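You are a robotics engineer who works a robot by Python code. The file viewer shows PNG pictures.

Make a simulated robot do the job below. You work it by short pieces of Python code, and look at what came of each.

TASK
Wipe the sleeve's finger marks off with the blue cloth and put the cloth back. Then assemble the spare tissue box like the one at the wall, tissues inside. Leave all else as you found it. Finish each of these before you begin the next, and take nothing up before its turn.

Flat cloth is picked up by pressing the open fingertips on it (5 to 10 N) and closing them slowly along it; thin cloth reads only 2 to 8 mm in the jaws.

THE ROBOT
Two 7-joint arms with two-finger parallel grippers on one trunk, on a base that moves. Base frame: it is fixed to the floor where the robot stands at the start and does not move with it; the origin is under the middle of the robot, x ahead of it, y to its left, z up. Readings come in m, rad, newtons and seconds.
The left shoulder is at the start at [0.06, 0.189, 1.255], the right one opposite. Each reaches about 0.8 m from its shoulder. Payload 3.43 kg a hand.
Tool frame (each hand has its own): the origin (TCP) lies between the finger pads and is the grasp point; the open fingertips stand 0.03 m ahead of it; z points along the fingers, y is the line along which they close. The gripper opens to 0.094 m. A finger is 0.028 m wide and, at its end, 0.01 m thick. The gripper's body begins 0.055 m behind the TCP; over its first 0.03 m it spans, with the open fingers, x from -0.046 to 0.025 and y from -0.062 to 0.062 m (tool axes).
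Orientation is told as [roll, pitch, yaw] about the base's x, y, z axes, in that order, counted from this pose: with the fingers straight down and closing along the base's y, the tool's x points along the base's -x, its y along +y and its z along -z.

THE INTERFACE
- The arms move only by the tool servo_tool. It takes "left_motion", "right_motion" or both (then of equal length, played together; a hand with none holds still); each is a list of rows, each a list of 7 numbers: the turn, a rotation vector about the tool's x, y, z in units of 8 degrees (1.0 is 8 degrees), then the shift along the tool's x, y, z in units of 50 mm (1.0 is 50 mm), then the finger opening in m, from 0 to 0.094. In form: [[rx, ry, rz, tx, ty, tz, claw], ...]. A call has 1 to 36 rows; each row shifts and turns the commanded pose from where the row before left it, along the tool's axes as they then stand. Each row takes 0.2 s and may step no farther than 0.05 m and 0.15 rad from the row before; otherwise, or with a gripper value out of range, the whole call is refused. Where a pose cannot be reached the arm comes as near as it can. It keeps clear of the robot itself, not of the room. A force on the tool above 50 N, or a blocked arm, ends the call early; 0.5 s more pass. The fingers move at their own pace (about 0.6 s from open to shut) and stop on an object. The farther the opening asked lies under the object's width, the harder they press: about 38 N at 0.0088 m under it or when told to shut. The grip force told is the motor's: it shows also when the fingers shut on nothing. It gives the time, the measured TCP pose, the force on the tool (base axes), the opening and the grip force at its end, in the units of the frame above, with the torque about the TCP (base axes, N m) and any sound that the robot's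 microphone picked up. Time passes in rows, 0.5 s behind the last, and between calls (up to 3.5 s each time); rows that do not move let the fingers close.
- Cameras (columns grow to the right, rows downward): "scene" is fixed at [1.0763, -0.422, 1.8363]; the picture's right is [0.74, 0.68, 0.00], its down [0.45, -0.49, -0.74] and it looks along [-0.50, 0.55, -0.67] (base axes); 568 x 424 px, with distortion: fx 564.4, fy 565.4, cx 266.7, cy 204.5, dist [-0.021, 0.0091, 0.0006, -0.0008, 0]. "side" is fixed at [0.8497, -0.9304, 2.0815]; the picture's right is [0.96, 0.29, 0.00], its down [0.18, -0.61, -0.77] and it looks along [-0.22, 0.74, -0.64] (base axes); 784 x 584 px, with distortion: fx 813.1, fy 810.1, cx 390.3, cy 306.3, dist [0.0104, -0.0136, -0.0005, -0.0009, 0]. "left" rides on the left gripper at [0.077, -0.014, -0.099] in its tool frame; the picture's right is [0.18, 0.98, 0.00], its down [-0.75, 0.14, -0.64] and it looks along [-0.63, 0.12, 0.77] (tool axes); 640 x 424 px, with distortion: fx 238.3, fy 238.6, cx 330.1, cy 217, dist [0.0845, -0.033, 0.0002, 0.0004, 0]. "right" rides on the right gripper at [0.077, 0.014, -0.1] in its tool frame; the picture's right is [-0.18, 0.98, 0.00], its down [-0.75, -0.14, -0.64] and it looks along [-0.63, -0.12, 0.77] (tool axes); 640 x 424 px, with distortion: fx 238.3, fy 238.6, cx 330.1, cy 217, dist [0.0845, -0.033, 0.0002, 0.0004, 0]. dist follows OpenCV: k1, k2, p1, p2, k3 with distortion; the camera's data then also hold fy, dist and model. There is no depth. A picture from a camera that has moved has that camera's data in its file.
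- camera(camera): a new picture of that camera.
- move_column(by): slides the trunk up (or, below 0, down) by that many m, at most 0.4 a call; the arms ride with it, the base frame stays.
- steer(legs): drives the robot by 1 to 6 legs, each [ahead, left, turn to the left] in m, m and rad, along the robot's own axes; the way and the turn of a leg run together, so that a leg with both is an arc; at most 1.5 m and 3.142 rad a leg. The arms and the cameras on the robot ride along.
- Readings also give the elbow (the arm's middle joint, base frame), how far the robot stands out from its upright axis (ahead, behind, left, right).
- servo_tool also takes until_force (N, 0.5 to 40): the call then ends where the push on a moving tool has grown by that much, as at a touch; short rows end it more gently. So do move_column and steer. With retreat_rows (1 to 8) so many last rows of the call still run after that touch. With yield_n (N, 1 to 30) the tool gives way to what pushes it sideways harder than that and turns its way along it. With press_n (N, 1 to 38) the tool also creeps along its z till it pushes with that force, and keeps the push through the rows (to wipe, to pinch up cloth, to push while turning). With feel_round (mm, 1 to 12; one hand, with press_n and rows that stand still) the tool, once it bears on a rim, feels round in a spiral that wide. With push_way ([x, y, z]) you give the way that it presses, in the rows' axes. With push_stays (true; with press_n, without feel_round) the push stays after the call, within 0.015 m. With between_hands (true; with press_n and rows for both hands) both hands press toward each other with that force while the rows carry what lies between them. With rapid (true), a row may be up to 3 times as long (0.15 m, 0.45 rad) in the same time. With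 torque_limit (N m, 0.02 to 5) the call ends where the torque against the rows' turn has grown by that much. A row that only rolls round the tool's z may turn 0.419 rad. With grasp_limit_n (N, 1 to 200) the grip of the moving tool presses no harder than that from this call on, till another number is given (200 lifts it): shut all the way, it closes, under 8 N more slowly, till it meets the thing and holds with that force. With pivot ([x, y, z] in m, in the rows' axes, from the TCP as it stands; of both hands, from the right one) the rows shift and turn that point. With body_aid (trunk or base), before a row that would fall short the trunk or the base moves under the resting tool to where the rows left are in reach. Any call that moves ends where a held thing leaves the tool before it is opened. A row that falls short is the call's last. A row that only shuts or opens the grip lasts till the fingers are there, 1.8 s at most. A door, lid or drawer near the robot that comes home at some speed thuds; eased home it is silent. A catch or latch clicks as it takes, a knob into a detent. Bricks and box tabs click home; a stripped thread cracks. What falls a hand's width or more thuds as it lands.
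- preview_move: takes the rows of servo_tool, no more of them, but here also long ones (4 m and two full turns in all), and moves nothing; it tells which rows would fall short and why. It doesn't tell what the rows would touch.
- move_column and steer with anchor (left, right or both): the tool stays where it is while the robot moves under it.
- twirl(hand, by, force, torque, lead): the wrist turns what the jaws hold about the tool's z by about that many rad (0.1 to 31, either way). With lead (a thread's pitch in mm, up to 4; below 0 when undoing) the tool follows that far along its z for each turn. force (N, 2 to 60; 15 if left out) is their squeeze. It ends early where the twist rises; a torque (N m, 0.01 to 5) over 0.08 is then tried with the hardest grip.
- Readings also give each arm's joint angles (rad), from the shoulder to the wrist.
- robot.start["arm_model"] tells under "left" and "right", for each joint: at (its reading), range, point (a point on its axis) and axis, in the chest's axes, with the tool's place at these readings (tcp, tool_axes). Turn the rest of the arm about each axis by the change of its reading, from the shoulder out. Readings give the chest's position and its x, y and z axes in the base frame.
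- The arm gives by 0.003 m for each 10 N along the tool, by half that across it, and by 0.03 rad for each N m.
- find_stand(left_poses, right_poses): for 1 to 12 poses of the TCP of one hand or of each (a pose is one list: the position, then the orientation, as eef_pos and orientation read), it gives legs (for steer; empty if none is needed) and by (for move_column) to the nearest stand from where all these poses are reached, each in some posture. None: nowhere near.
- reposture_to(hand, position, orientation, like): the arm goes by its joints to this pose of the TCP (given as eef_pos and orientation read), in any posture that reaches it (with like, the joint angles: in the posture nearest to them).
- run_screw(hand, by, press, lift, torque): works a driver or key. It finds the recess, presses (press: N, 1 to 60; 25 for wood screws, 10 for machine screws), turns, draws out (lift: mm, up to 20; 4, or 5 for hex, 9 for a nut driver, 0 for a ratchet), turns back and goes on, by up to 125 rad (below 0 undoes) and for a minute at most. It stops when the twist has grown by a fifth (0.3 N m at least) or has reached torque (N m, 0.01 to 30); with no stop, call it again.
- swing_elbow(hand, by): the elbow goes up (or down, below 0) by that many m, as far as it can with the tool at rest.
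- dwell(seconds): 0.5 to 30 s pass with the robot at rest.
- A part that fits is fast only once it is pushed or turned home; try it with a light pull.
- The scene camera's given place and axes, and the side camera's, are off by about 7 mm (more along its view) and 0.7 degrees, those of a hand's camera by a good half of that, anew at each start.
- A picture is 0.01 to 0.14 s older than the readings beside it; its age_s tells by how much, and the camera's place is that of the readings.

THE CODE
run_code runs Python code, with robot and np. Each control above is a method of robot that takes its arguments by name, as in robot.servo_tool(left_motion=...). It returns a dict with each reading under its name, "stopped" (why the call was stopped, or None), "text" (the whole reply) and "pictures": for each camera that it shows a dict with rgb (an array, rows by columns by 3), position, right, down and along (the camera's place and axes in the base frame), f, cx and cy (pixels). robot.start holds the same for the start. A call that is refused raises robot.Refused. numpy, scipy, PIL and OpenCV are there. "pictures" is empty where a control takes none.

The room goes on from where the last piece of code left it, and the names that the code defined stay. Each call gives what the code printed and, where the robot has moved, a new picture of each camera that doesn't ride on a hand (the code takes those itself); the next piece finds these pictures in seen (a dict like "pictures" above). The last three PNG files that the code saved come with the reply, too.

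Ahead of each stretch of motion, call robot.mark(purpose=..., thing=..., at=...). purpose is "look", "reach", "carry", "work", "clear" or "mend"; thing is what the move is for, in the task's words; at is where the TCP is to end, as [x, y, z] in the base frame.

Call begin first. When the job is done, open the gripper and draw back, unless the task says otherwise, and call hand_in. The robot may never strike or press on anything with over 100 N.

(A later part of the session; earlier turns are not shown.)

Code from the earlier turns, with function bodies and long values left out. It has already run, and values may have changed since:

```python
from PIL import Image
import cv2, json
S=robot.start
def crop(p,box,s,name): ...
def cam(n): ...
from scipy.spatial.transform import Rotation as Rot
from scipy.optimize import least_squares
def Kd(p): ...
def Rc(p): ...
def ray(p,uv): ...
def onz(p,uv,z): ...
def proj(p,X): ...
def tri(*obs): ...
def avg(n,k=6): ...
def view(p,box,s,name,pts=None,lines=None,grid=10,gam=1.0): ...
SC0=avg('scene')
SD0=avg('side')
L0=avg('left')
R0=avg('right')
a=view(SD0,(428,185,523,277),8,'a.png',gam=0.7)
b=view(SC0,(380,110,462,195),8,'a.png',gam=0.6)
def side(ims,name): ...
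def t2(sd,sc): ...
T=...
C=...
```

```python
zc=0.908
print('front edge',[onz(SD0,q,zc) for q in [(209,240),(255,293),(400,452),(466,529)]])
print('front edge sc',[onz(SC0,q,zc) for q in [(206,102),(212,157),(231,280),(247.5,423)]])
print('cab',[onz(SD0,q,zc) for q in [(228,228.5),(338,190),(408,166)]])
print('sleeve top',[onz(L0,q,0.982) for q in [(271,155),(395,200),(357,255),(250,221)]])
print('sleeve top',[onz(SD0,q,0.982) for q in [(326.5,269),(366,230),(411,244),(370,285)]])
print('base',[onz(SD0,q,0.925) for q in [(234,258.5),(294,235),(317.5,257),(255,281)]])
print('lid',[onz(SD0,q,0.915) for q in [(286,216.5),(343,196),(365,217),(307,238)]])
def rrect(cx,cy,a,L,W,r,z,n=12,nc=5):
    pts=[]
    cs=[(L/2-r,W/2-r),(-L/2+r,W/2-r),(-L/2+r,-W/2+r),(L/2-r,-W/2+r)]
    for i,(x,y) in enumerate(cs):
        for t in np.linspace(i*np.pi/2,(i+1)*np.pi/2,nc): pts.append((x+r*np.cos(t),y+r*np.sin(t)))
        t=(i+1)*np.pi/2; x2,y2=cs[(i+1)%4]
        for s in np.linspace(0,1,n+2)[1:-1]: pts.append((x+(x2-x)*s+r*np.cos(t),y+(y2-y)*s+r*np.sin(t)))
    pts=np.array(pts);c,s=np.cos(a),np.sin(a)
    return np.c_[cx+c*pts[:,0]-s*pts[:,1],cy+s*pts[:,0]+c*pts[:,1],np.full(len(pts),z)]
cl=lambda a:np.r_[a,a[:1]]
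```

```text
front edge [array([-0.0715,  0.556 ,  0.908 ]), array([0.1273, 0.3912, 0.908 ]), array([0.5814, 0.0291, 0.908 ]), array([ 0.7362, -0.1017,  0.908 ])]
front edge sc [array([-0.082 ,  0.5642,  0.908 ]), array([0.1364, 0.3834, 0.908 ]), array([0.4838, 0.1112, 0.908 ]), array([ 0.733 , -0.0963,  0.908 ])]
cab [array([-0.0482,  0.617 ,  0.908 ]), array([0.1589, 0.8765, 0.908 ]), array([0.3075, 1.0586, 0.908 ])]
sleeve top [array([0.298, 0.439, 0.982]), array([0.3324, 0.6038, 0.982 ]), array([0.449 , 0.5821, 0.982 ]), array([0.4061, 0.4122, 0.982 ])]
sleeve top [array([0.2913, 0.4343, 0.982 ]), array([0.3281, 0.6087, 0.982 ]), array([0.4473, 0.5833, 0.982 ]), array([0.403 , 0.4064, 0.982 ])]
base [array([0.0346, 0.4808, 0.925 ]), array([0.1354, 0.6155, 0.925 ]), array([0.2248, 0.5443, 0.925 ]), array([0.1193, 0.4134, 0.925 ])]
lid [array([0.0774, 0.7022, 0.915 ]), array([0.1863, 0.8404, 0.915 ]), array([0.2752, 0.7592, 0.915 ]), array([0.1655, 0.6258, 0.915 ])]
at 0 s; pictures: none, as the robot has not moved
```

```python
from scipy import ndimage as ndi
def edges_from_mask(p,mask,ch='lum',rng=2.5,minlen=30):
    a=p['rgb'].astype(float)
    g={'lum':a@[.299,.587,.114],'b':a[...,2],'r':a[...,0]}[ch]
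    cs,h=cv2.findContours(mask.astype(np.uint8),cv2.RETR_CCOMP,cv2.CHAIN_APPROX_NONE)
    out=[]
    for c,hh in zip(cs,h[0]):
        c=c[:,0].astype(float)
        if len(c)<minlen: continue
        cs_=ndi.gaussian_filter1d(c,2,axis=0,mode='wrap'); t=np.roll(cs_,-1,0)-np.roll(cs_,1,0); t/=np.linalg.norm(t,axis=1)[:,None]+1e-9
        n=np.c_[t[:,1],-t[:,0]]; s=np.arange(-rng,rng+.01,.25)
        Q=cs_[:,None]+s[None,:,None]*n[:,None]
        v=ndi.map_coordinates(g,[Q[...,1],Q[...,0]],order=3,mode='nearest'); d=np.abs(np.gradient(v,axis=1))
        w=np.maximum(d-0.6*d.max(1,keepdims=True),0); so=(w*s).sum(1)/(w.sum(1)+1e-9)
        q=cs_+so[:,None]*n
        ok=(q[:,0]>2)&(q[:,1]>2)&(q[:,0]<g.shape[1]-3)&(q[:,1]<g.shape[0]-3)
        out.append(('hole' if hh[3]>=0 else 'outer',q[ok]))
    return out
def comp(mask,seed):
    lab,n=ndi.label(mask); return lab==lab[seed[1],seed[0]]
def ymask(p):
    a=p['rgb'].astype(float); return (a[...,0]+a[...,1])/2-a[...,2]>6
def gmask(p):
    a=p['rgb'].astype(float); return (a[...,1]-a[...,0]>0.35*a[...,1])&(a[...,1]>a[...,2])&(a[...,1]>20)
def sd(poly,q):
    A=poly;B=np.roll(poly,-1,0);D=B-A;l2=(D**2).sum(1)+1e-12
    t=np.clip(((q[:,None]-A)*D).sum(2)/l2,0,1);E=q[:,None]-(A+t[...,None]*D);d=np.sqrt((E**2).sum(2).min(1))
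    y=q[:,1][:,None];x=q[:,0][:,None]
    cr=((A[:,1]>y)!=(B[:,1]>y))&(x<A[:,0]+(y-A[:,1])*D[:,0]/(D[:,1]+1e-15))
    return np.where(cr.sum(1)%2==1,d,-d)
from scipy.spatial import ConvexHull
def hull(q): return q[ConvexHull(q).vertices]
def adj(p,c):
    q=dict(p);R=Rot.from_rotvec(c[3:]).as_matrix()@Rc(p);q['position']=p['position']+c[:3];q['right'],q['down'],q['along']=R.T;return q
def und(p,q):
    K,d=Kd(p);return cv2.undistortPointsIter(np.array(q,float)[:,None],K,d,None,None,(3,50,1e-9))[:,0]*p['f']
def pin(p,X):
    Y=(np.atleast_2d(X)-p['position'])@Rc(p);return Y[:,:2]/Y[:,2:]*p['f']
E={}
for n,p,s,g in [('L',L0,(300,220),(380,30)),('SD',SD0,(350,290),(275,260)),('SC',SC0,(285,175),(245,130))]:
    E[n]=edges_from_mask(p,comp(ymask(p),s)); E[n+'g']=edges_from_mask(p,ndi.binary_fill_holes(comp(gmask(p),g)))
    print(n,[(k,len(q)) for k,q in E[n]],[(k,len(q)) for k,q in E[n+'g']])
def sleeve_res(p,ed,x,t=0.0025):
    cx,cy,a,L,W,r,z0,z1=x; out=[]
    for k,q in ed:
        q=und(p,q[::2])
        if k=='outer': out.append(sd(hull(pin(p,np.r_[rrect(cx,cy,a,L,W,r,z0,0,8),rrect(cx,cy,a,L,W,r,z1,0,8)])),q))
        else: out.append(np.minimum(*[sd(pin(p,rrect(cx,cy,a,L-2*t,W-2*t,r-t,z,0,8)),q) for z in (z0,z1)]))
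    return np.concatenate(out)
def f(x):
    cams=[adj(L0,x[9:15]),adj(SD0,x[15:21]),adj(SC0,x[21:27])]
    r=[sleeve_res(p,E[n],x[:8],x[8]) for p,n in zip(cams,['L','SD','SC'])]
    pri=np.r_[x[9:12]/.0025,x[12:15]/.004,x[15:18]/.005,x[18:21]/.008,x[21:24]/.005,x[24:27]/.008]
    return np.r_[np.concatenate(r),pri]
x0=np.r_[.37,.509,np.radians(77),.172,.112,.018,.908,.982,.0025,np.zeros(18)]
o=least_squares(f,x0,loss='soft_l1',f_scale=1,x_scale=.01);print(o.x,np.degrees(o.x[2]),np.std(o.fun))
xs=o.x.copy()
ims=[]
for p,box,s in [(adj(L0,xs[9:15]),(240,125,400,265),6),(adj(SD0,xs[15:21]),(320,220,420,315),8)]:
    ims.append(view(p,box,s,'a.png',gam=.7,lines=[cl(rrect(*xs[:6],z)) for z in xs[6:8]]))
side(ims,'a.png')
```

```text
L [('outer', 355), ('hole', 242)] [('outer', 245)]
SD [('outer', 207), ('hole', 84)] [('outer', 170)]
SC [('outer', 198), ('hole', 84)] [('outer', 156)]
[ 0.3667  0.511   1.3421  0.179   0.1169  0.0222  0.8936  0.9654  0.0031  0.0004  0.0002 -0.0006  0.0001  0.037   0.0018 -0.0013  0.0017 -0.0003
 -0.005  -0.0053  0.0021 -0.0003 -0.0026  0.003  -0.0069 -0.0064 -0.0005] 76.89822484179736 0.6272441628337959
at 0 s; pictures: a.png
```

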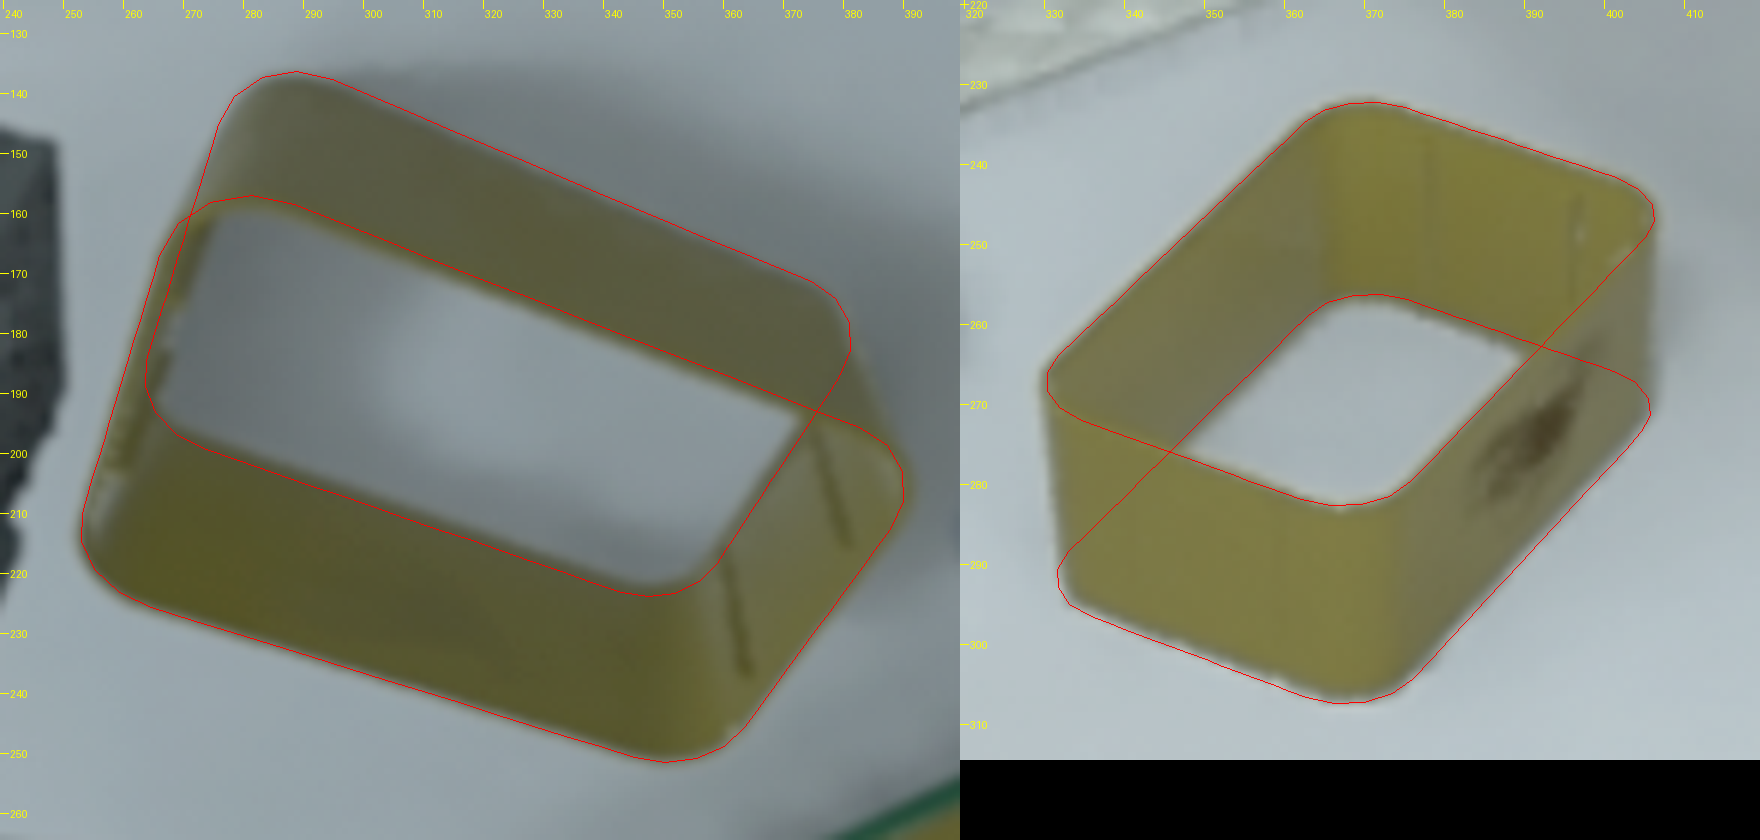

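```python
def rob(r,s=0.7): return np.sign(r)*np.sqrt(2*s*s*(np.sqrt(1+(r/s)**2)-1))
def sleeve_rings(x,t=0,n=0):
    cx,cy,a,L,W,r,z0,z1,tp=x
    return rrect(cx,cy,a,L-2*t-2*tp,W-2*t-2*tp,r-t-tp,z0,n,8),rrect(cx,cy,a,L-2*t,W-2*t,r-t,z1,n,8)
def sleeve_res(p,ed,x,t=0.0025):
    out=[]
    for k,q in ed:
        q=und(p,q[::2])
        if k=='outer': out.append(sd(hull(pin(p,np.concatenate(sleeve_rings(x)))),q))
        else: out.append(np.minimum(*[sd(pin(p,g),q) for g in sleeve_rings(x,t)]))
    return np.concatenate(out)
def f(x):
    c=x[10:]
    cams=[adj(L0,c[:6]),adj(SD0,c[6:12]),adj(SC0,c[12:])]
    r=[sleeve_res(p,E[n],x[:9],x[9]) for p,n in zip(cams,['L','SD','SC'])]
    return np.r_[rob(np.concatenate(r)),c/np.repeat([.0025,.004,.005,.008,.005,.008],3)]
x0=np.r_[.37,.509,np.radians(77),.172,.112,.018,.908,.982,0.001,.0025,np.zeros(18)]
o=least_squares(f,x0,x_scale=.01);print(o.x,np.degrees(o.x[2]),np.std(o.fun))
xs=o.x.copy()
cL,cSD,cSC=xs[10:16],xs[16:22],xs[22:]
L0a,SD0a,SC0a=adj(L0,cL),adj(SD0,cSD),adj(SC0,cSC)
ims=[]
for p,box,s in [(L0a,(240,125,400,265),6),(SD0a,(320,220,420,315),8)]:
    ims.append(view(p,box,s,'a.png',gam=.7,lines=[cl(g) for g in sleeve_rings(xs[:9],0,8)]))
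side(ims,'a.png')
print('rib tops',tri((SD0a,(378.2,236.5)),(SC0a,(328,135)),(L0a,(381,215.8))),tri((SD0a,(396.7,243.7)),(SC0a,(340,144.5)),(L0a,(364.3,237.6))))
print('mark',tri((SD0a,(392,274)),(SC0a,(323,169.5))))
```

```text
[ 0.3745  0.5108  1.3376  0.1796  0.1193  0.023   0.904   0.9745  0.0022  0.0022 -0.0008  0.0001  0.0006  0.0002  0.0049  0.0008  0.0004  0.0023
 -0.0026 -0.0017 -0.0014 -0.0035  0.0028 -0.0029  0.     -0.0034 -0.0015 -0.0051] 76.64044759315814 0.295928747104611
rib tops (array([0.3691, 0.5997, 0.9698]), [0.0011, 0.001, 0.0002]) (array([0.4181, 0.5878, 0.9681]), [0.0007, 0.0009, 0.0005])
mark (array([0.4344, 0.4958, 0.9483]), [0.0001, 0.0001])
at 0 s; pictures: a.png
```

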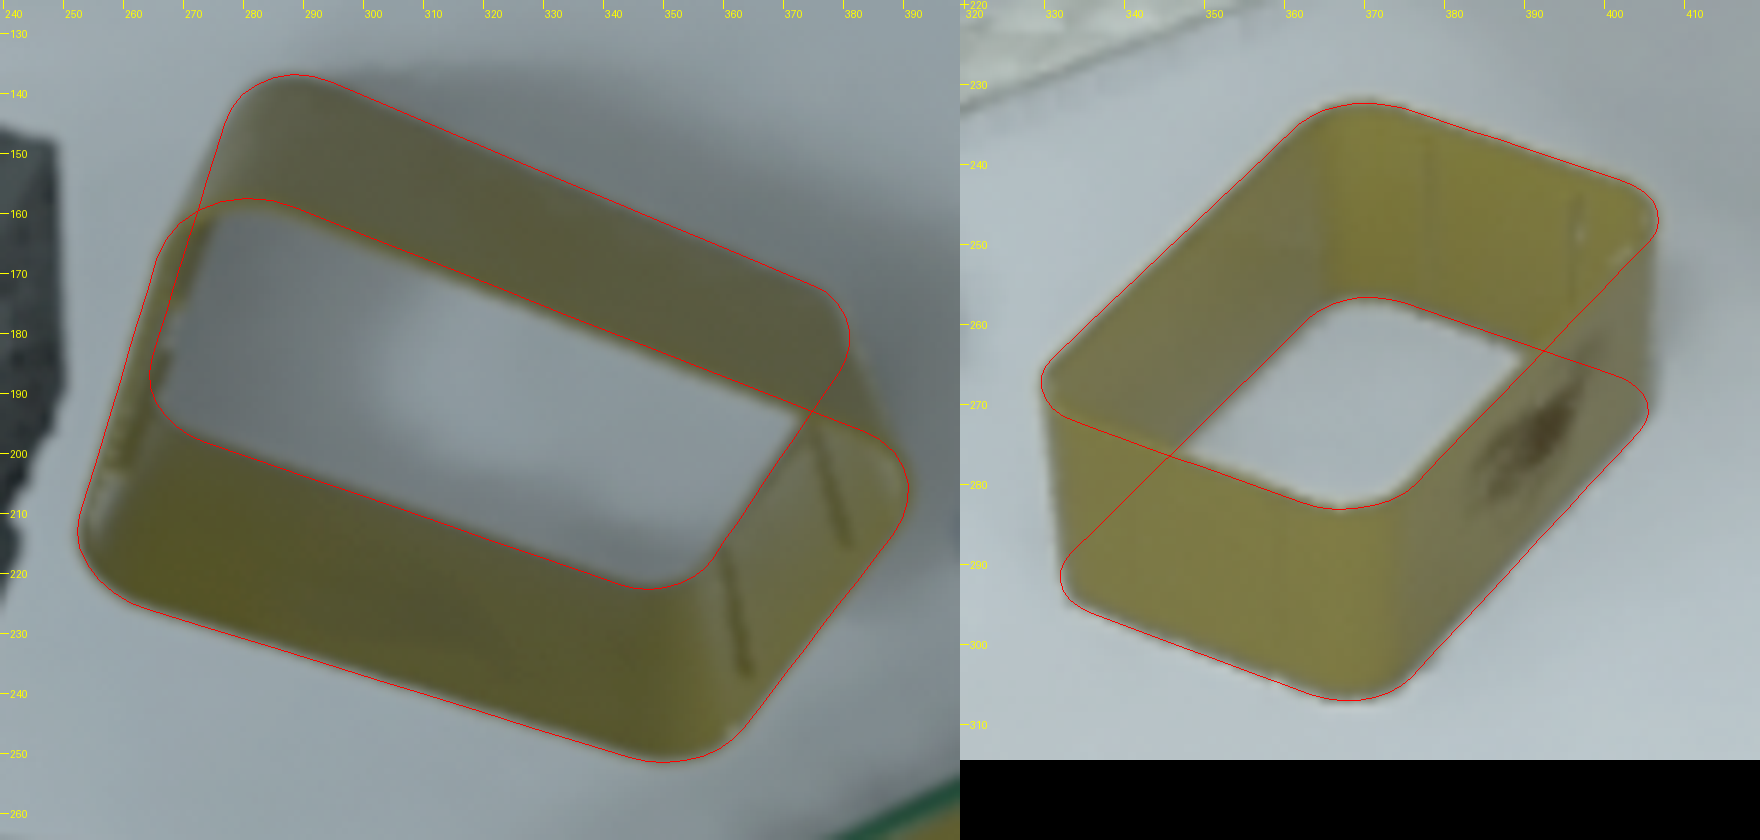

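```python
zc=0.904
def base_rings(x,n=0):
    cx,cy,a,L,W,r,hs,hl,ib,il=x
    return [rrect(cx,cy,a,L-2*ib,W-2*ib,r-ib,zc,n,8),rrect(cx,cy,a,L,W,r,zc+hs,n,8),rrect(cx,cy,a,L-2*il,W-2*il,r-il,zc+hl,n,8)]
def f(x):
    r=[sd(hull(pin(p,np.concatenate(base_rings(x)))),und(p,E[n][0][1][::2])) for p,n in zip([L0a,SD0a,SC0a],['Lg','SDg','SCg'])]
    return np.r_[rob(np.concatenate(r)),(x[6]-.011)/.002,(x[9]-.0025)/.001]
o=least_squares(f,[.13,.515,np.radians(52),.175,.115,.02,.011,.019,.003,.0025],x_scale=.01);xb=o.x;print('base',xb,np.degrees(xb[2]),np.std(o.fun))
lidL=[(464.5,62),(468,50),(480,38),(500,21),(520,4),(583,5),(589,40),(594,70),(597.5,95),(592,110),(570,124),(540,142),(520,153),(507,154.5),(498,147),(487,123),(474,94),(467,77)]
lidSD=[(289.5,218),(293,214),(320,204.3),(338,198.2),(345,199.3),(354,206.5),(361.7,214.5),(358,219.3),(335,227.5),(312,235.6),(304,234),(296,226.5)]
lidSC=[(276,104),(280,101),(300,99),(326,97.3),(330,99.3),(335.6,112),(331,116.7),(310,118.7),(286,120.9),(280,118)]
def f(x):
    return np.concatenate([sd(pin(p,rrect(*x,0,8)),und(p,q)) for p,q in [(L0a,lidL),(SD0a,lidSD),(SC0a,lidSC)]])
o=least_squares(f,[.18,.735,np.radians(52),.175,.115,.02,.907],x_scale=.01);xl=o.x;print('lid',xl,np.degrees(xl[2]),np.std(o.fun))
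slotL=[(512,65),(514.5,53),(523,45),(533,42),(541,47),(547,68),(553.5,95),(549,107),(538,114),(529,115),(523,107),(517,87)]
o=least_squares(lambda x:sd(pin(L0a,rrect(x[0],x[1],xl[2],x[2],x[3],x[3]/2-1e-4,xl[6],0,8)),und(L0a,slotL)),[xl[0],xl[1],.09,.035]);print('slot',o.x,np.std(o.fun))
ln=[cl(g) for g in base_rings(xb,8)]+[cl(rrect(*xl))]
view(SD0a,(228,190,368,295),8,'a.png',gam=0.7,lines=ln)
# model box
mSD=[(436.3,210),(440,206.5),(452,201.3),(464,196.7),(495,211.3),(510,222),(513.4,227)]
mSC=[(389.3,127),(394,122.4),(405,121.2),(418,120.4),(440,134.5),(450,149),(453.5,156)]
def f(x):
    return np.concatenate([sd(pin(p,rrect(x[0],x[1],x[2],*xs[3:6],x[3],0,8)),und(p,q)) for p,q in [(SD0a,mSD),(SC0a,mSC)]])
o=least_squares(f,[.59,.72,np.radians(-40),.985],x_scale=.01);xm=o.x;print('model',xm,np.std(o.fun))
ln=[cl(g) for g in sleeve_rings([*xm[:3],*xs[3:6],xm[3]-.0705,xm[3],xs[8]],0,8)]
side([view(SD0a,(428,185,523,277),8,'b.png',gam=0.7,lines=ln),view(SC0a,(380,110,462,195),8,'b.png',gam=0.6,lines=ln)],'b.png')
def t2(sd_,sc): return tri((SD0a,sd_),(SC0a,sc))
T=[t2((458.5,339),(343,244.3)),t2((529.8,352.5),(401.8,279)),t2((523,382),(377.7,305.5)),t2((449.5,367.5),(317.7,267.7))]
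for t in T:print(t)
print('bottom',t2((521,401),(375,321.5)),t2((448.5,387),(316.5,285)))
C=[t2((457,432.5),(293.3,329.5)),t2((412,457),(242.5,337)),t2((456.5,518),(245,410.5)),t2((504,491.5),(305.7,403)),t2((503.5,501),(301.7,411.3))]
for t in C:print(t)
side([view(SD0,(405,425,510,525),8,'c.png',gam=1),view(SC0,(235,322,312,420),8,'c.png',gam=0.8)],'c.png')
```

```text
base [0.1376 0.5141 0.8917 0.1737 0.113  0.0177 0.0121 0.0181 0.0014 0.003 ] 51.09168039955397 1.7055471156736413
lid [0.1832 0.7385 0.8922 0.1743 0.1141 0.023  0.9065] 51.121811083334265 0.46077683346478593
slot [0.1829 0.7373 0.0938 0.031 ] 0.49015105205473575
model [ 0.5782  0.7115 -0.6756  0.9923] 0.22099507226511242
(array([0.6314, 0.3126, 0.9557]), [0.0001, 0.0001])
(array([0.7791, 0.3132, 0.9564]), [0.0005, 0.0005])
(array([0.7799, 0.2251, 0.9558]), [0.0, 0.0])
(array([0.6337, 0.2216, 0.9582]), [0.0001, 0.0001])
bottom (array([0.7809, 0.2266, 0.9023]), [0.0008, 0.0008]) (array([0.6342, 0.2222, 0.9029]), [0.0001, 0.0001])
(array([0.6806, 0.0897, 0.9241]), [0.0005, 0.0005])
(array([0.6135, 0.0171, 0.9131]), [0.0001, 0.0001])
(array([ 0.7213, -0.0882,  0.9101]), [0.0001, 0.0001])
(array([ 0.7886, -0.0024,  0.9012]), [0.0004, 0.0004])
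(array([ 0.7907, -0.0154,  0.8917]), [0.0008, 0.0008])
at 0 s; pictures: a.png, b.png, c.png
```

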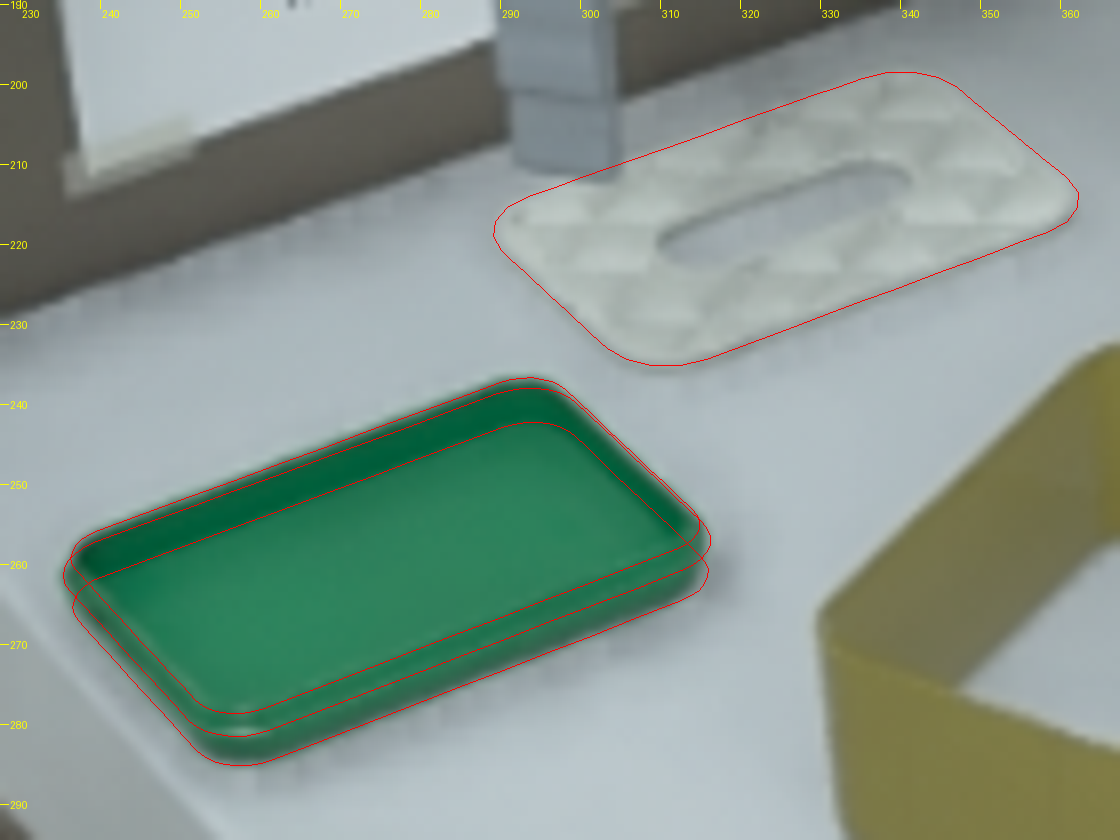

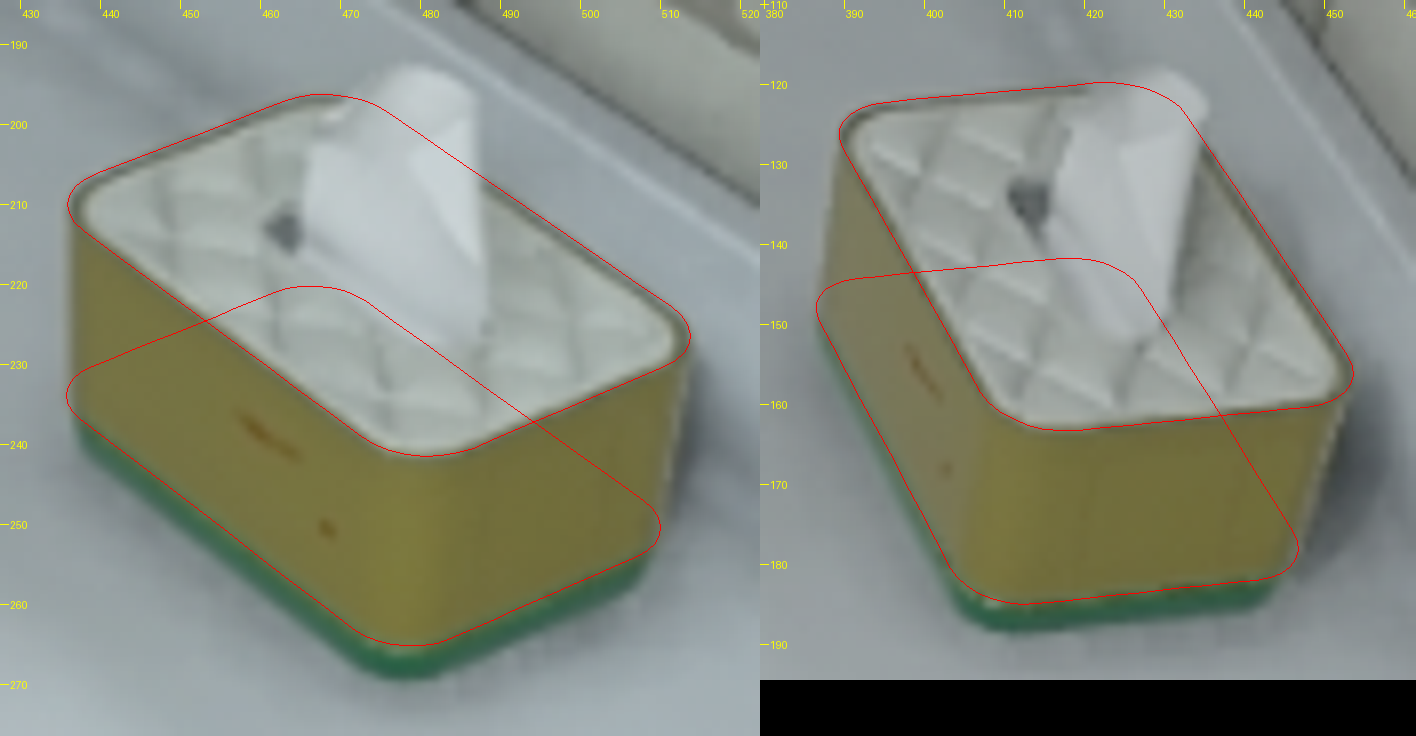

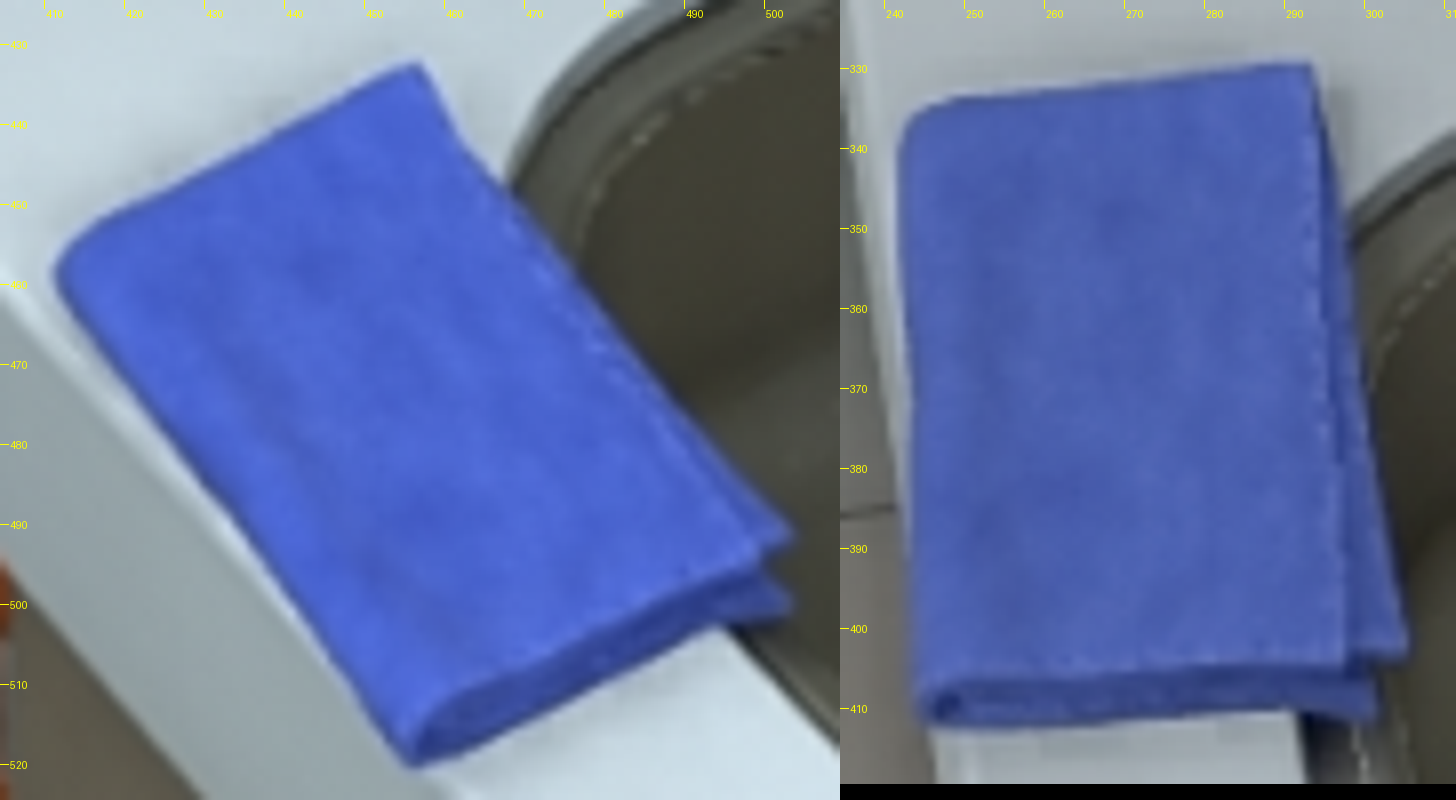

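```python
fe=[onz(SD0a,q,zc) for q in [(209,240),(255,293),(400,452),(466,529)]]+[onz(SC0a,q,zc) for q in [(206,102),(212,157),(231,280),(247.5,423)]]
fe=np.array(fe);u_,s_,vt=np.linalg.svd(fe[:,:2]-fe[:,:2].mean(0));nn=vt[1]*np.sign(vt[1][0]);H=np.arctan2(nn[1],nn[0]);print(np.degrees(H),fe[:,:2]@nn)
RH=Rot.from_euler('z',H).as_matrix()
toC=lambda X:np.array(X)@RH
toB=lambda X:np.array(X)@RH.T
print('platform',[onz(SC0a,q,.2) for q in [(192,362),(185,345),(135,298),(34,360),(80,420),(150,410),(188,378)]])
print('wheel',[onz(SC0a,q,z) for q in [(203,385)] for z in (0,.08)])
print('plat side',[onz(SD0a,q,.2) for q in [(272,556),(255,531),(160,510)]])
print('plat tri',tri((SC0a,(186,346)),(SD0a,(255,531))))
print('orange top', toC(tri((SD0a,(405,497)),(R0,(473,185)))[0]))
print('cab', toC([onz(SD0a,q,zc) for q in [(228,228.5),(338,190),(408,166)]]))
print('cab foot',toC(onz(SD0a,(243,464),0)),toC(onz(SC0a,(218,287),0)),toC(tri((SD0a,(243,464)),(SC0a,(218,287)))[0]))
print('handle',toC(tri((SD0a,(160,120)),(SC0a,(180,31)))[0]))
print('door bottom R0',toC(onz(R0,(388,103),0.1)))
print('tap',toC(tri((SD0a,(700,437)),(SD0a,(700,437.1)))[0]) if 0 else toC(onz(SD0a,(700,437),1.05)))
for n,X in dict(cloth=(.70,0,zc),sleeve=(*xs[:2],zc),base=(*xb[:2],zc),lid=(*xl[:2],zc),tis=np.mean([t[0] for t in T],0),mark=(.4344,.4958,.9483),L=S['left_eef_pos'],R=S['right_eef_pos']).items():print(n,toC(X))
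print('cloth corners',toC([c[0] for c in C]))
print('sink rim',toC([onz(SD0a,q,zc) for q in [(495,503),(520,529),(468.5,446),(480,428),(549,389)]]))
th=np.linspace(0,2*np.pi,80)
ln=[np.c_[r*np.cos(th),r*np.sin(th),th*0+.2] for r in (.3,)]+[cl(rrect(0,0,0,.46,.46,.05,.2))]
view(SC0a,(0,250,260,424),4,'a.png',gam=.6,lines=ln,grid=20)
view(SD0a,(80,330,480,584),3,'b.png',gam=.6,lines=ln,grid=20)
```

```text
50.84399817369258 [0.392  0.3891 0.3937 0.3895 0.3914 0.3878 0.3939 0.3887]
platform [array([0.1984, 0.1754, 0.2   ]), array([0.1318, 0.2039, 0.2   ]), array([-0.155 ,  0.2153,  0.2   ]), array([-0.1964, -0.1736,  0.2   ]), array([ 0.0956, -0.191 ,  0.2   ]), array([ 0.2282, -0.0263,  0.2   ]), array([0.2327, 0.1268, 0.2   ])]
wheel [array([0.1902, 0.2116, 0.    ]), array([0.2289, 0.1839, 0.08  ])]
plat side [array([0.2029, 0.1667, 0.2   ]), array([0.1283, 0.2258, 0.2   ]), array([-0.1523,  0.2147,  0.2   ])]
plat tri (array([0.1494, 0.1963, 0.2356]), [0.0087, 0.0087])
orange top [ 0.462  -0.3746  0.684 ]
cab [[0.4539 0.4197 0.904 ]
 [0.7851 0.4216 0.904 ]
 [1.0195 0.4204 0.904 ]]
cab foot [0.3882 0.4323 0.    ] [0.3768 0.4291 0.    ] [0.3764 0.3968 0.0413]
handle [0.3414 0.44   1.1783]
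door bottom R0 [ 0.4053 -0.394   0.1   ]
tap [ 0.7521 -0.7916  1.05  ]
cloth [ 0.442  -0.5428  0.904 ]
sleeve [0.6325 0.0321 0.904 ]
base [0.4855 0.2179 0.904 ]
lid [0.6884 0.3242 0.904 ]
tis [ 0.6537 -0.3782  0.9565]
mark [ 0.6588 -0.0238  0.9483]
L [0.5387 0.1314 1.1419]
R [ 0.1059 -0.3333  1.0481]
cloth corners [[ 0.4994 -0.4711  0.9241]
 [ 0.4006 -0.4649  0.9131]
 [ 0.387  -0.615   0.9101]
 [ 0.4961 -0.613   0.9012]
 [ 0.4873 -0.6229  0.8917]]
sink rim [[ 0.4651 -0.6251  0.904 ]
 [ 0.4654 -0.6905  0.904 ]
 [ 0.5081 -0.4969  0.904 ]
 [ 0.5545 -0.4741  0.904 ]
 [ 0.7362 -0.4711  0.904 ]]
at 0 s; pictures: a.png, b.png
```

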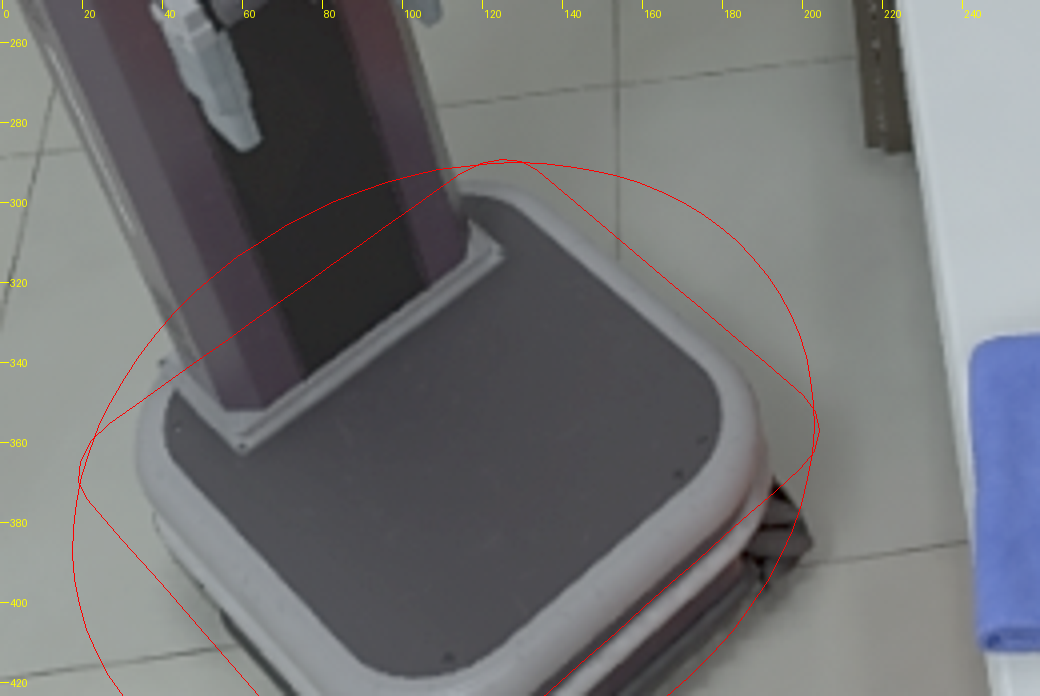

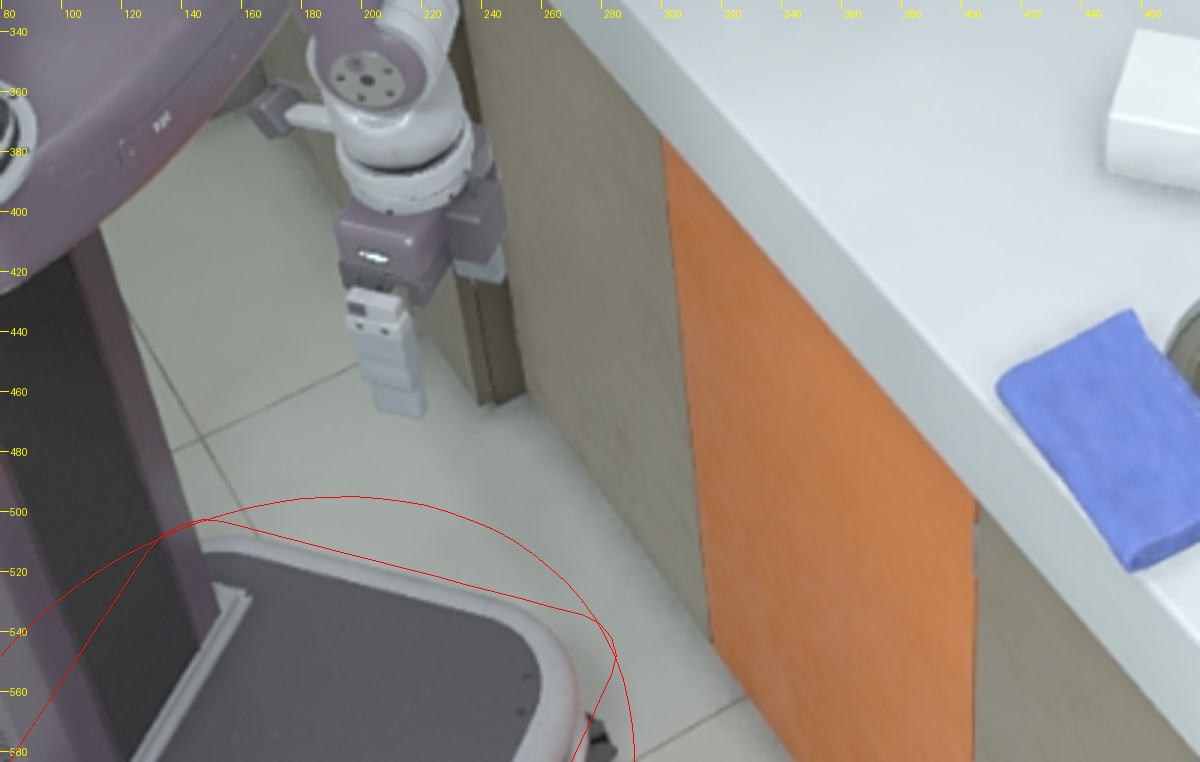

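```python
AM=S['arm_model']
R0m=np.diag([-1.,1,-1])
def Rori(o): return Rot.from_euler('xyz',o).as_matrix()@R0m
def ori(R): return Rot.from_matrix(R@R0m.T).as_euler('xyz')
def fk(h,q,allp=False):
    m=AM[h];R=np.eye(3);t=np.zeros(3);ps=[]
    for i in range(7):
        p=np.array(m['point'][i]);ps.append(R@p+t)
        a=np.array(m['axis'][i]);Ri=Rot.from_rotvec(a/np.linalg.norm(a)*(q[i]-m['at'][i])).as_matrix()
        t=t+R@(p-Ri@p);R=R@Ri
    P_=R@np.array(m['tcp'])+t;Rt=R@np.array(m['tool_axes']).T
    return (P_,Rt,np.array(ps)) if allp else (P_,Rt)
def ik(h,p,R,q0):
    rg=np.array(AM[h]['range']);q0=np.clip(q0,rg[:,0]+1e-3,rg[:,1]-1e-3)
    def f(q):
        a,b=fk(h,q);return np.r_[(a-p)*100,Rot.from_matrix(b@R.T).as_rotvec()*20,(q-q0)*.05]
    o=least_squares(f,q0,bounds=(rg[:,0],rg[:,1]));return o.x,np.linalg.norm(o.fun[:3])/100,np.linalg.norm(o.fun[3:6])/20
def RC(yaw=0,pitch=0,roll=0): return Rori(np.radians([roll,pitch,yaw]))   # in counter frame
def test(h,st,poses):
    q=np.array(S['right_joint angles'])*([-1,1,1,1,1,1,-1] if h=='left' else 1)
    for nm,p,R in poses:
        q,e,er=ik(h,np.array(p)-st,R,q);print(h,nm,q.round(2),round(e,4),round(er,3),'elbow',(fk(h,q,1)[2][3]+st).round(2),'wrist',(fk(h,q,1)[2][5]+st).round(2))
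st=np.array([.10,-.03,1.2545])
test('right',st,[('cloth',(.44,-.543,.934),RC()),('mid',(.5,-.35,1.05),RC(-45,25)),('wipe camup',(.54,-.06,.965),RC(-90,55)),('wipe camup',(.60,-.06,.965),RC(-90,55)),('cloth',(.44,-.543,.934),RC()),('mid',(.5,-.35,1.05),RC(45,-25)),('wipe camdown',(.54,-.06,.965),RC(90,-50)),('wipe camdown',(.60,-.06,.965),RC(90,-50)),('tis',(.654,-.378,.96),RC(-50.3)),('tray',(.4855,.218,.965),RC(0))])
test('left',st,[('sleeve',(.606,.085,.97),RC(25.8)),('hold',(.56,.085,.97),RC(0)),('ontray',(.4855,.276,.99),RC()),('lid',(.688,.324,.934),RC()),('lid',(.688,.288,.934),RC()),('lidon',(.4855,.218,1.02),RC())])
print(RC(-90,55))
```

```text
right cloth [ 0.85  0.91  0.32  1.5  -0.    0.42 -0.85] 0.0 0.0 elbow [ 0.35 -0.44  1.37] wrist [ 0.44 -0.54  1.14]
right mid [ 0.44  0.94 -0.21  1.84  0.17  0.96  0.22] 0.0038 0.036 elbow [ 0.39 -0.33  1.44] wrist [ 0.55 -0.41  1.24]
right wipe camup [ 0.02  1.28 -0.21  1.93  1.45  0.96  0.17] 0.0002 0.009 elbow [ 0.47 -0.23  1.35] wrist [ 0.54 -0.23  1.08]
right wipe camup [ 0.01  1.33 -0.22  1.68  1.34  0.96  0.41] 0.0017 0.041 elbow [ 0.47 -0.22  1.33] wrist [ 0.59 -0.22  1.09]
right cloth [ 0.85  1.18 -0.23  1.81 -0.    0.37 -0.85] 0.0 0.0 elbow [ 0.35 -0.44  1.38] wrist [ 0.44 -0.54  1.14]
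right mid [ 0.6   0.59  0.14  2.09  1.1   0.48 -2.41] 0.0 0.0 elbow [ 0.34 -0.34  1.48] wrist [ 0.44 -0.41  1.24]
right wipe camdown [-0.01  1.02  0.23  1.71  1.42  0.88 -2.9 ] 0.0 0.0 elbow [ 0.46 -0.22  1.36] wrist [ 0.54 -0.22  1.1 ]
right wipe camdown [-0.01  1.15  0.12  1.49  1.27  0.93 -2.65] 0.0 0.0 elbow [ 0.47 -0.22  1.33] wrist [ 0.6  -0.22  1.1 ]
right tis [ 0.31  1.21 -0.02  1.2  -0.    0.76  0.57] 0.0 0.0 elbow [ 0.45 -0.31  1.34] wrist [ 0.65 -0.38  1.17]
right tray [-0.93  1.32 -0.08  1.02 -0.    0.89  0.93] 0.0 0.0 elbow [0.35 0.03 1.31] wrist [0.49 0.22 1.17]
left sleeve [-0.16  0.89  0.26  1.45  0.    0.55  0.61] 0.0 0.0 elbow [0.44 0.11 1.39] wrist [0.61 0.09 1.18]
left hold [-0.18  0.77  0.34  1.63  0.    0.41  0.18] 0.0 0.0 elbow [0.42 0.11 1.41] wrist [0.56 0.09 1.18]
left ontray [ 0.35  0.58  0.41  1.87  0.    0.28 -0.35] 0.0 0.0 elbow [0.38 0.24 1.45] wrist [0.49 0.28 1.2 ]
left lid [ 0.3   1.4  -0.01  0.83  0.    0.92 -0.31] 0.0 0.0 elbow [0.46 0.25 1.28] wrist [0.69 0.32 1.14]
left lid [ 0.24  1.34  0.03  0.91  0.    0.86 -0.24] 0.0 0.0 elbow [0.47 0.23 1.29] wrist [0.69 0.29 1.14]
left lidon [ 0.18  0.52  0.32  2.    0.    0.3  -0.19] 0.0 0.0 elbow [0.37 0.2  1.47] wrist [0.49 0.22 1.22]
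[[ 0.      1.     -0.    ]
 [ 0.5736  0.      0.8192]
 [ 0.8192 -0.     -0.5736]]
at 0 s; pictures: none, as the robot has not moved
```

```python
test('right',st,[('cloth',(.44,-.543,.934),RC()),('mid',(.45,-.35,1.03),RC(-30,20)),('pre',(.5,-.12,1.0),RC(-65,55)),('wipe',(.50,-.04,.965),RC(-65,55)),('wipe',(.57,-.07,.965),RC(-65,55))])
last=S
def show(r):
    global last; last=r
    print('t',r['clock'],'stopped:',r['stopped'])
    for h in('left','right'):
        print(h,'C',toC(r[h+'_eef_pos']),'rpy',np.degrees(ori(RH.T@Rori(r[h+'_orientation']))).round(2),'F',toC(r[h+'_ft_force']).round(1),'M',toC(r[h+'_moment']).round(2),'w',r[h+'_width'],r[h+'_grip_force'])
    known=('clock','left_','right_','trunk','robot x','stands','chest')
    print([l for l in r['text'].split('\n') if not l.startswith(known)])
x,y,hd=S['robot x, y, heading'];th=H-hd
d=Rot.from_euler('z',-hd).apply(toB([.10,-.03,0])-[x,y,0])[:2]
V=np.array([[np.sin(th),-(1-np.cos(th))],[1-np.cos(th),np.sin(th)]])/th
leg=[*np.linalg.solve(V,d),th];print(leg)
robot.mark(purpose='reach',thing='sleeve',at=list(S['left_eef_pos']))
r=robot.steer(legs=[[float(v) for v in leg]],anchor='left');show(r);print(r['text'])
```

```text
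right cloth [ 0.85  0.91  0.32  1.5  -0.    0.42 -0.85] 0.0 0.0 elbow [ 0.35 -0.44  1.37] wrist [ 0.44 -0.54  1.14]
right mid [0.44 0.63 0.28 1.78 0.04 0.79 0.05] 0.0 0.0 elbow [ 0.38 -0.32  1.45] wrist [ 0.51 -0.39  1.22]
right pre [ 0.1   1.14 -0.21  1.98  0.95  0.96  0.2 ] 0.0101 0.133 elbow [ 0.45 -0.25  1.39] wrist [ 0.54 -0.26  1.13]
right wipe [-0.09  1.27 -0.22  1.88  1.12  0.96  0.22] 0.0051 0.087 elbow [ 0.46 -0.19  1.35] wrist [ 0.56 -0.19  1.09]
right wipe [-0.03  1.3  -0.22  1.68  1.01  0.96  0.36] 0.0128 0.19 elbow [ 0.47 -0.21  1.34] wrist [ 0.6  -0.21  1.1 ]
[np.float64(0.10725076568991221), np.float64(0.013097795645429358), np.float64(0.8933951730089194)]
t 7.8 stopped: None
left C [0.5344 0.1338 1.1428] rpy [  0.06   0.17 -50.61] F [0.8 0.6 0.8] M [-0.03 -0.03  0.  ] w 0.094 0.1
right C [ 0.4237 -0.1561  1.0479] rpy [-0.11  0.11  0.66] F [ 0.5 -0.2 -1.6] M [-0.03  0.02  0.02] w 0.0941 0.2
[]
clock: 7.8
left_eef_pos: [0.2337, 0.4989, 1.1428]
left_orientation: [0.001, 0.003, 0.004]
left_ft_force: [0.0, 1.0, 0.8]
left_moment: [0.0, -0.04, 0.0]
left_width: 0.094
left_grip_force: 0.1
left_joint angles: [-0.075, 0.41, 0.087, 1.894, -0.003, 0.75, -0.819]
left_elbow: [0.091, 0.3473, 1.5256]
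right_eef_pos: [0.3886, 0.23, 1.0479]
right_orientation: [-0.002, 0.002, 0.899]
right_ft_force: [0.5, 0.3, -1.6]
right_moment: [-0.03, -0.01, 0.02]
right_width: 0.0941
right_grip_force: 0.2
right_joint angles: [-0.225, 0.244, 0.471, 2.169, -0.003, 0.258, 0.229]
right_elbow: [0.343, 0.1341, 1.5077]
trunk travel left (down, up): [-0.827, 0.163]
robot x, y, heading: [0.0816, 0.0535, 0.899]
stands out: [0.498, 0.253, 0.266, 0.267]
chest position: [0.0857, 0.0571, 1.2545]
chest axes: [[0.6224, 0.7827, -0.0013], [-0.7827, 0.6224, 0.0001], [0.0008, 0.001, 1.0]]
at 8 s; pictures: scene, side
```

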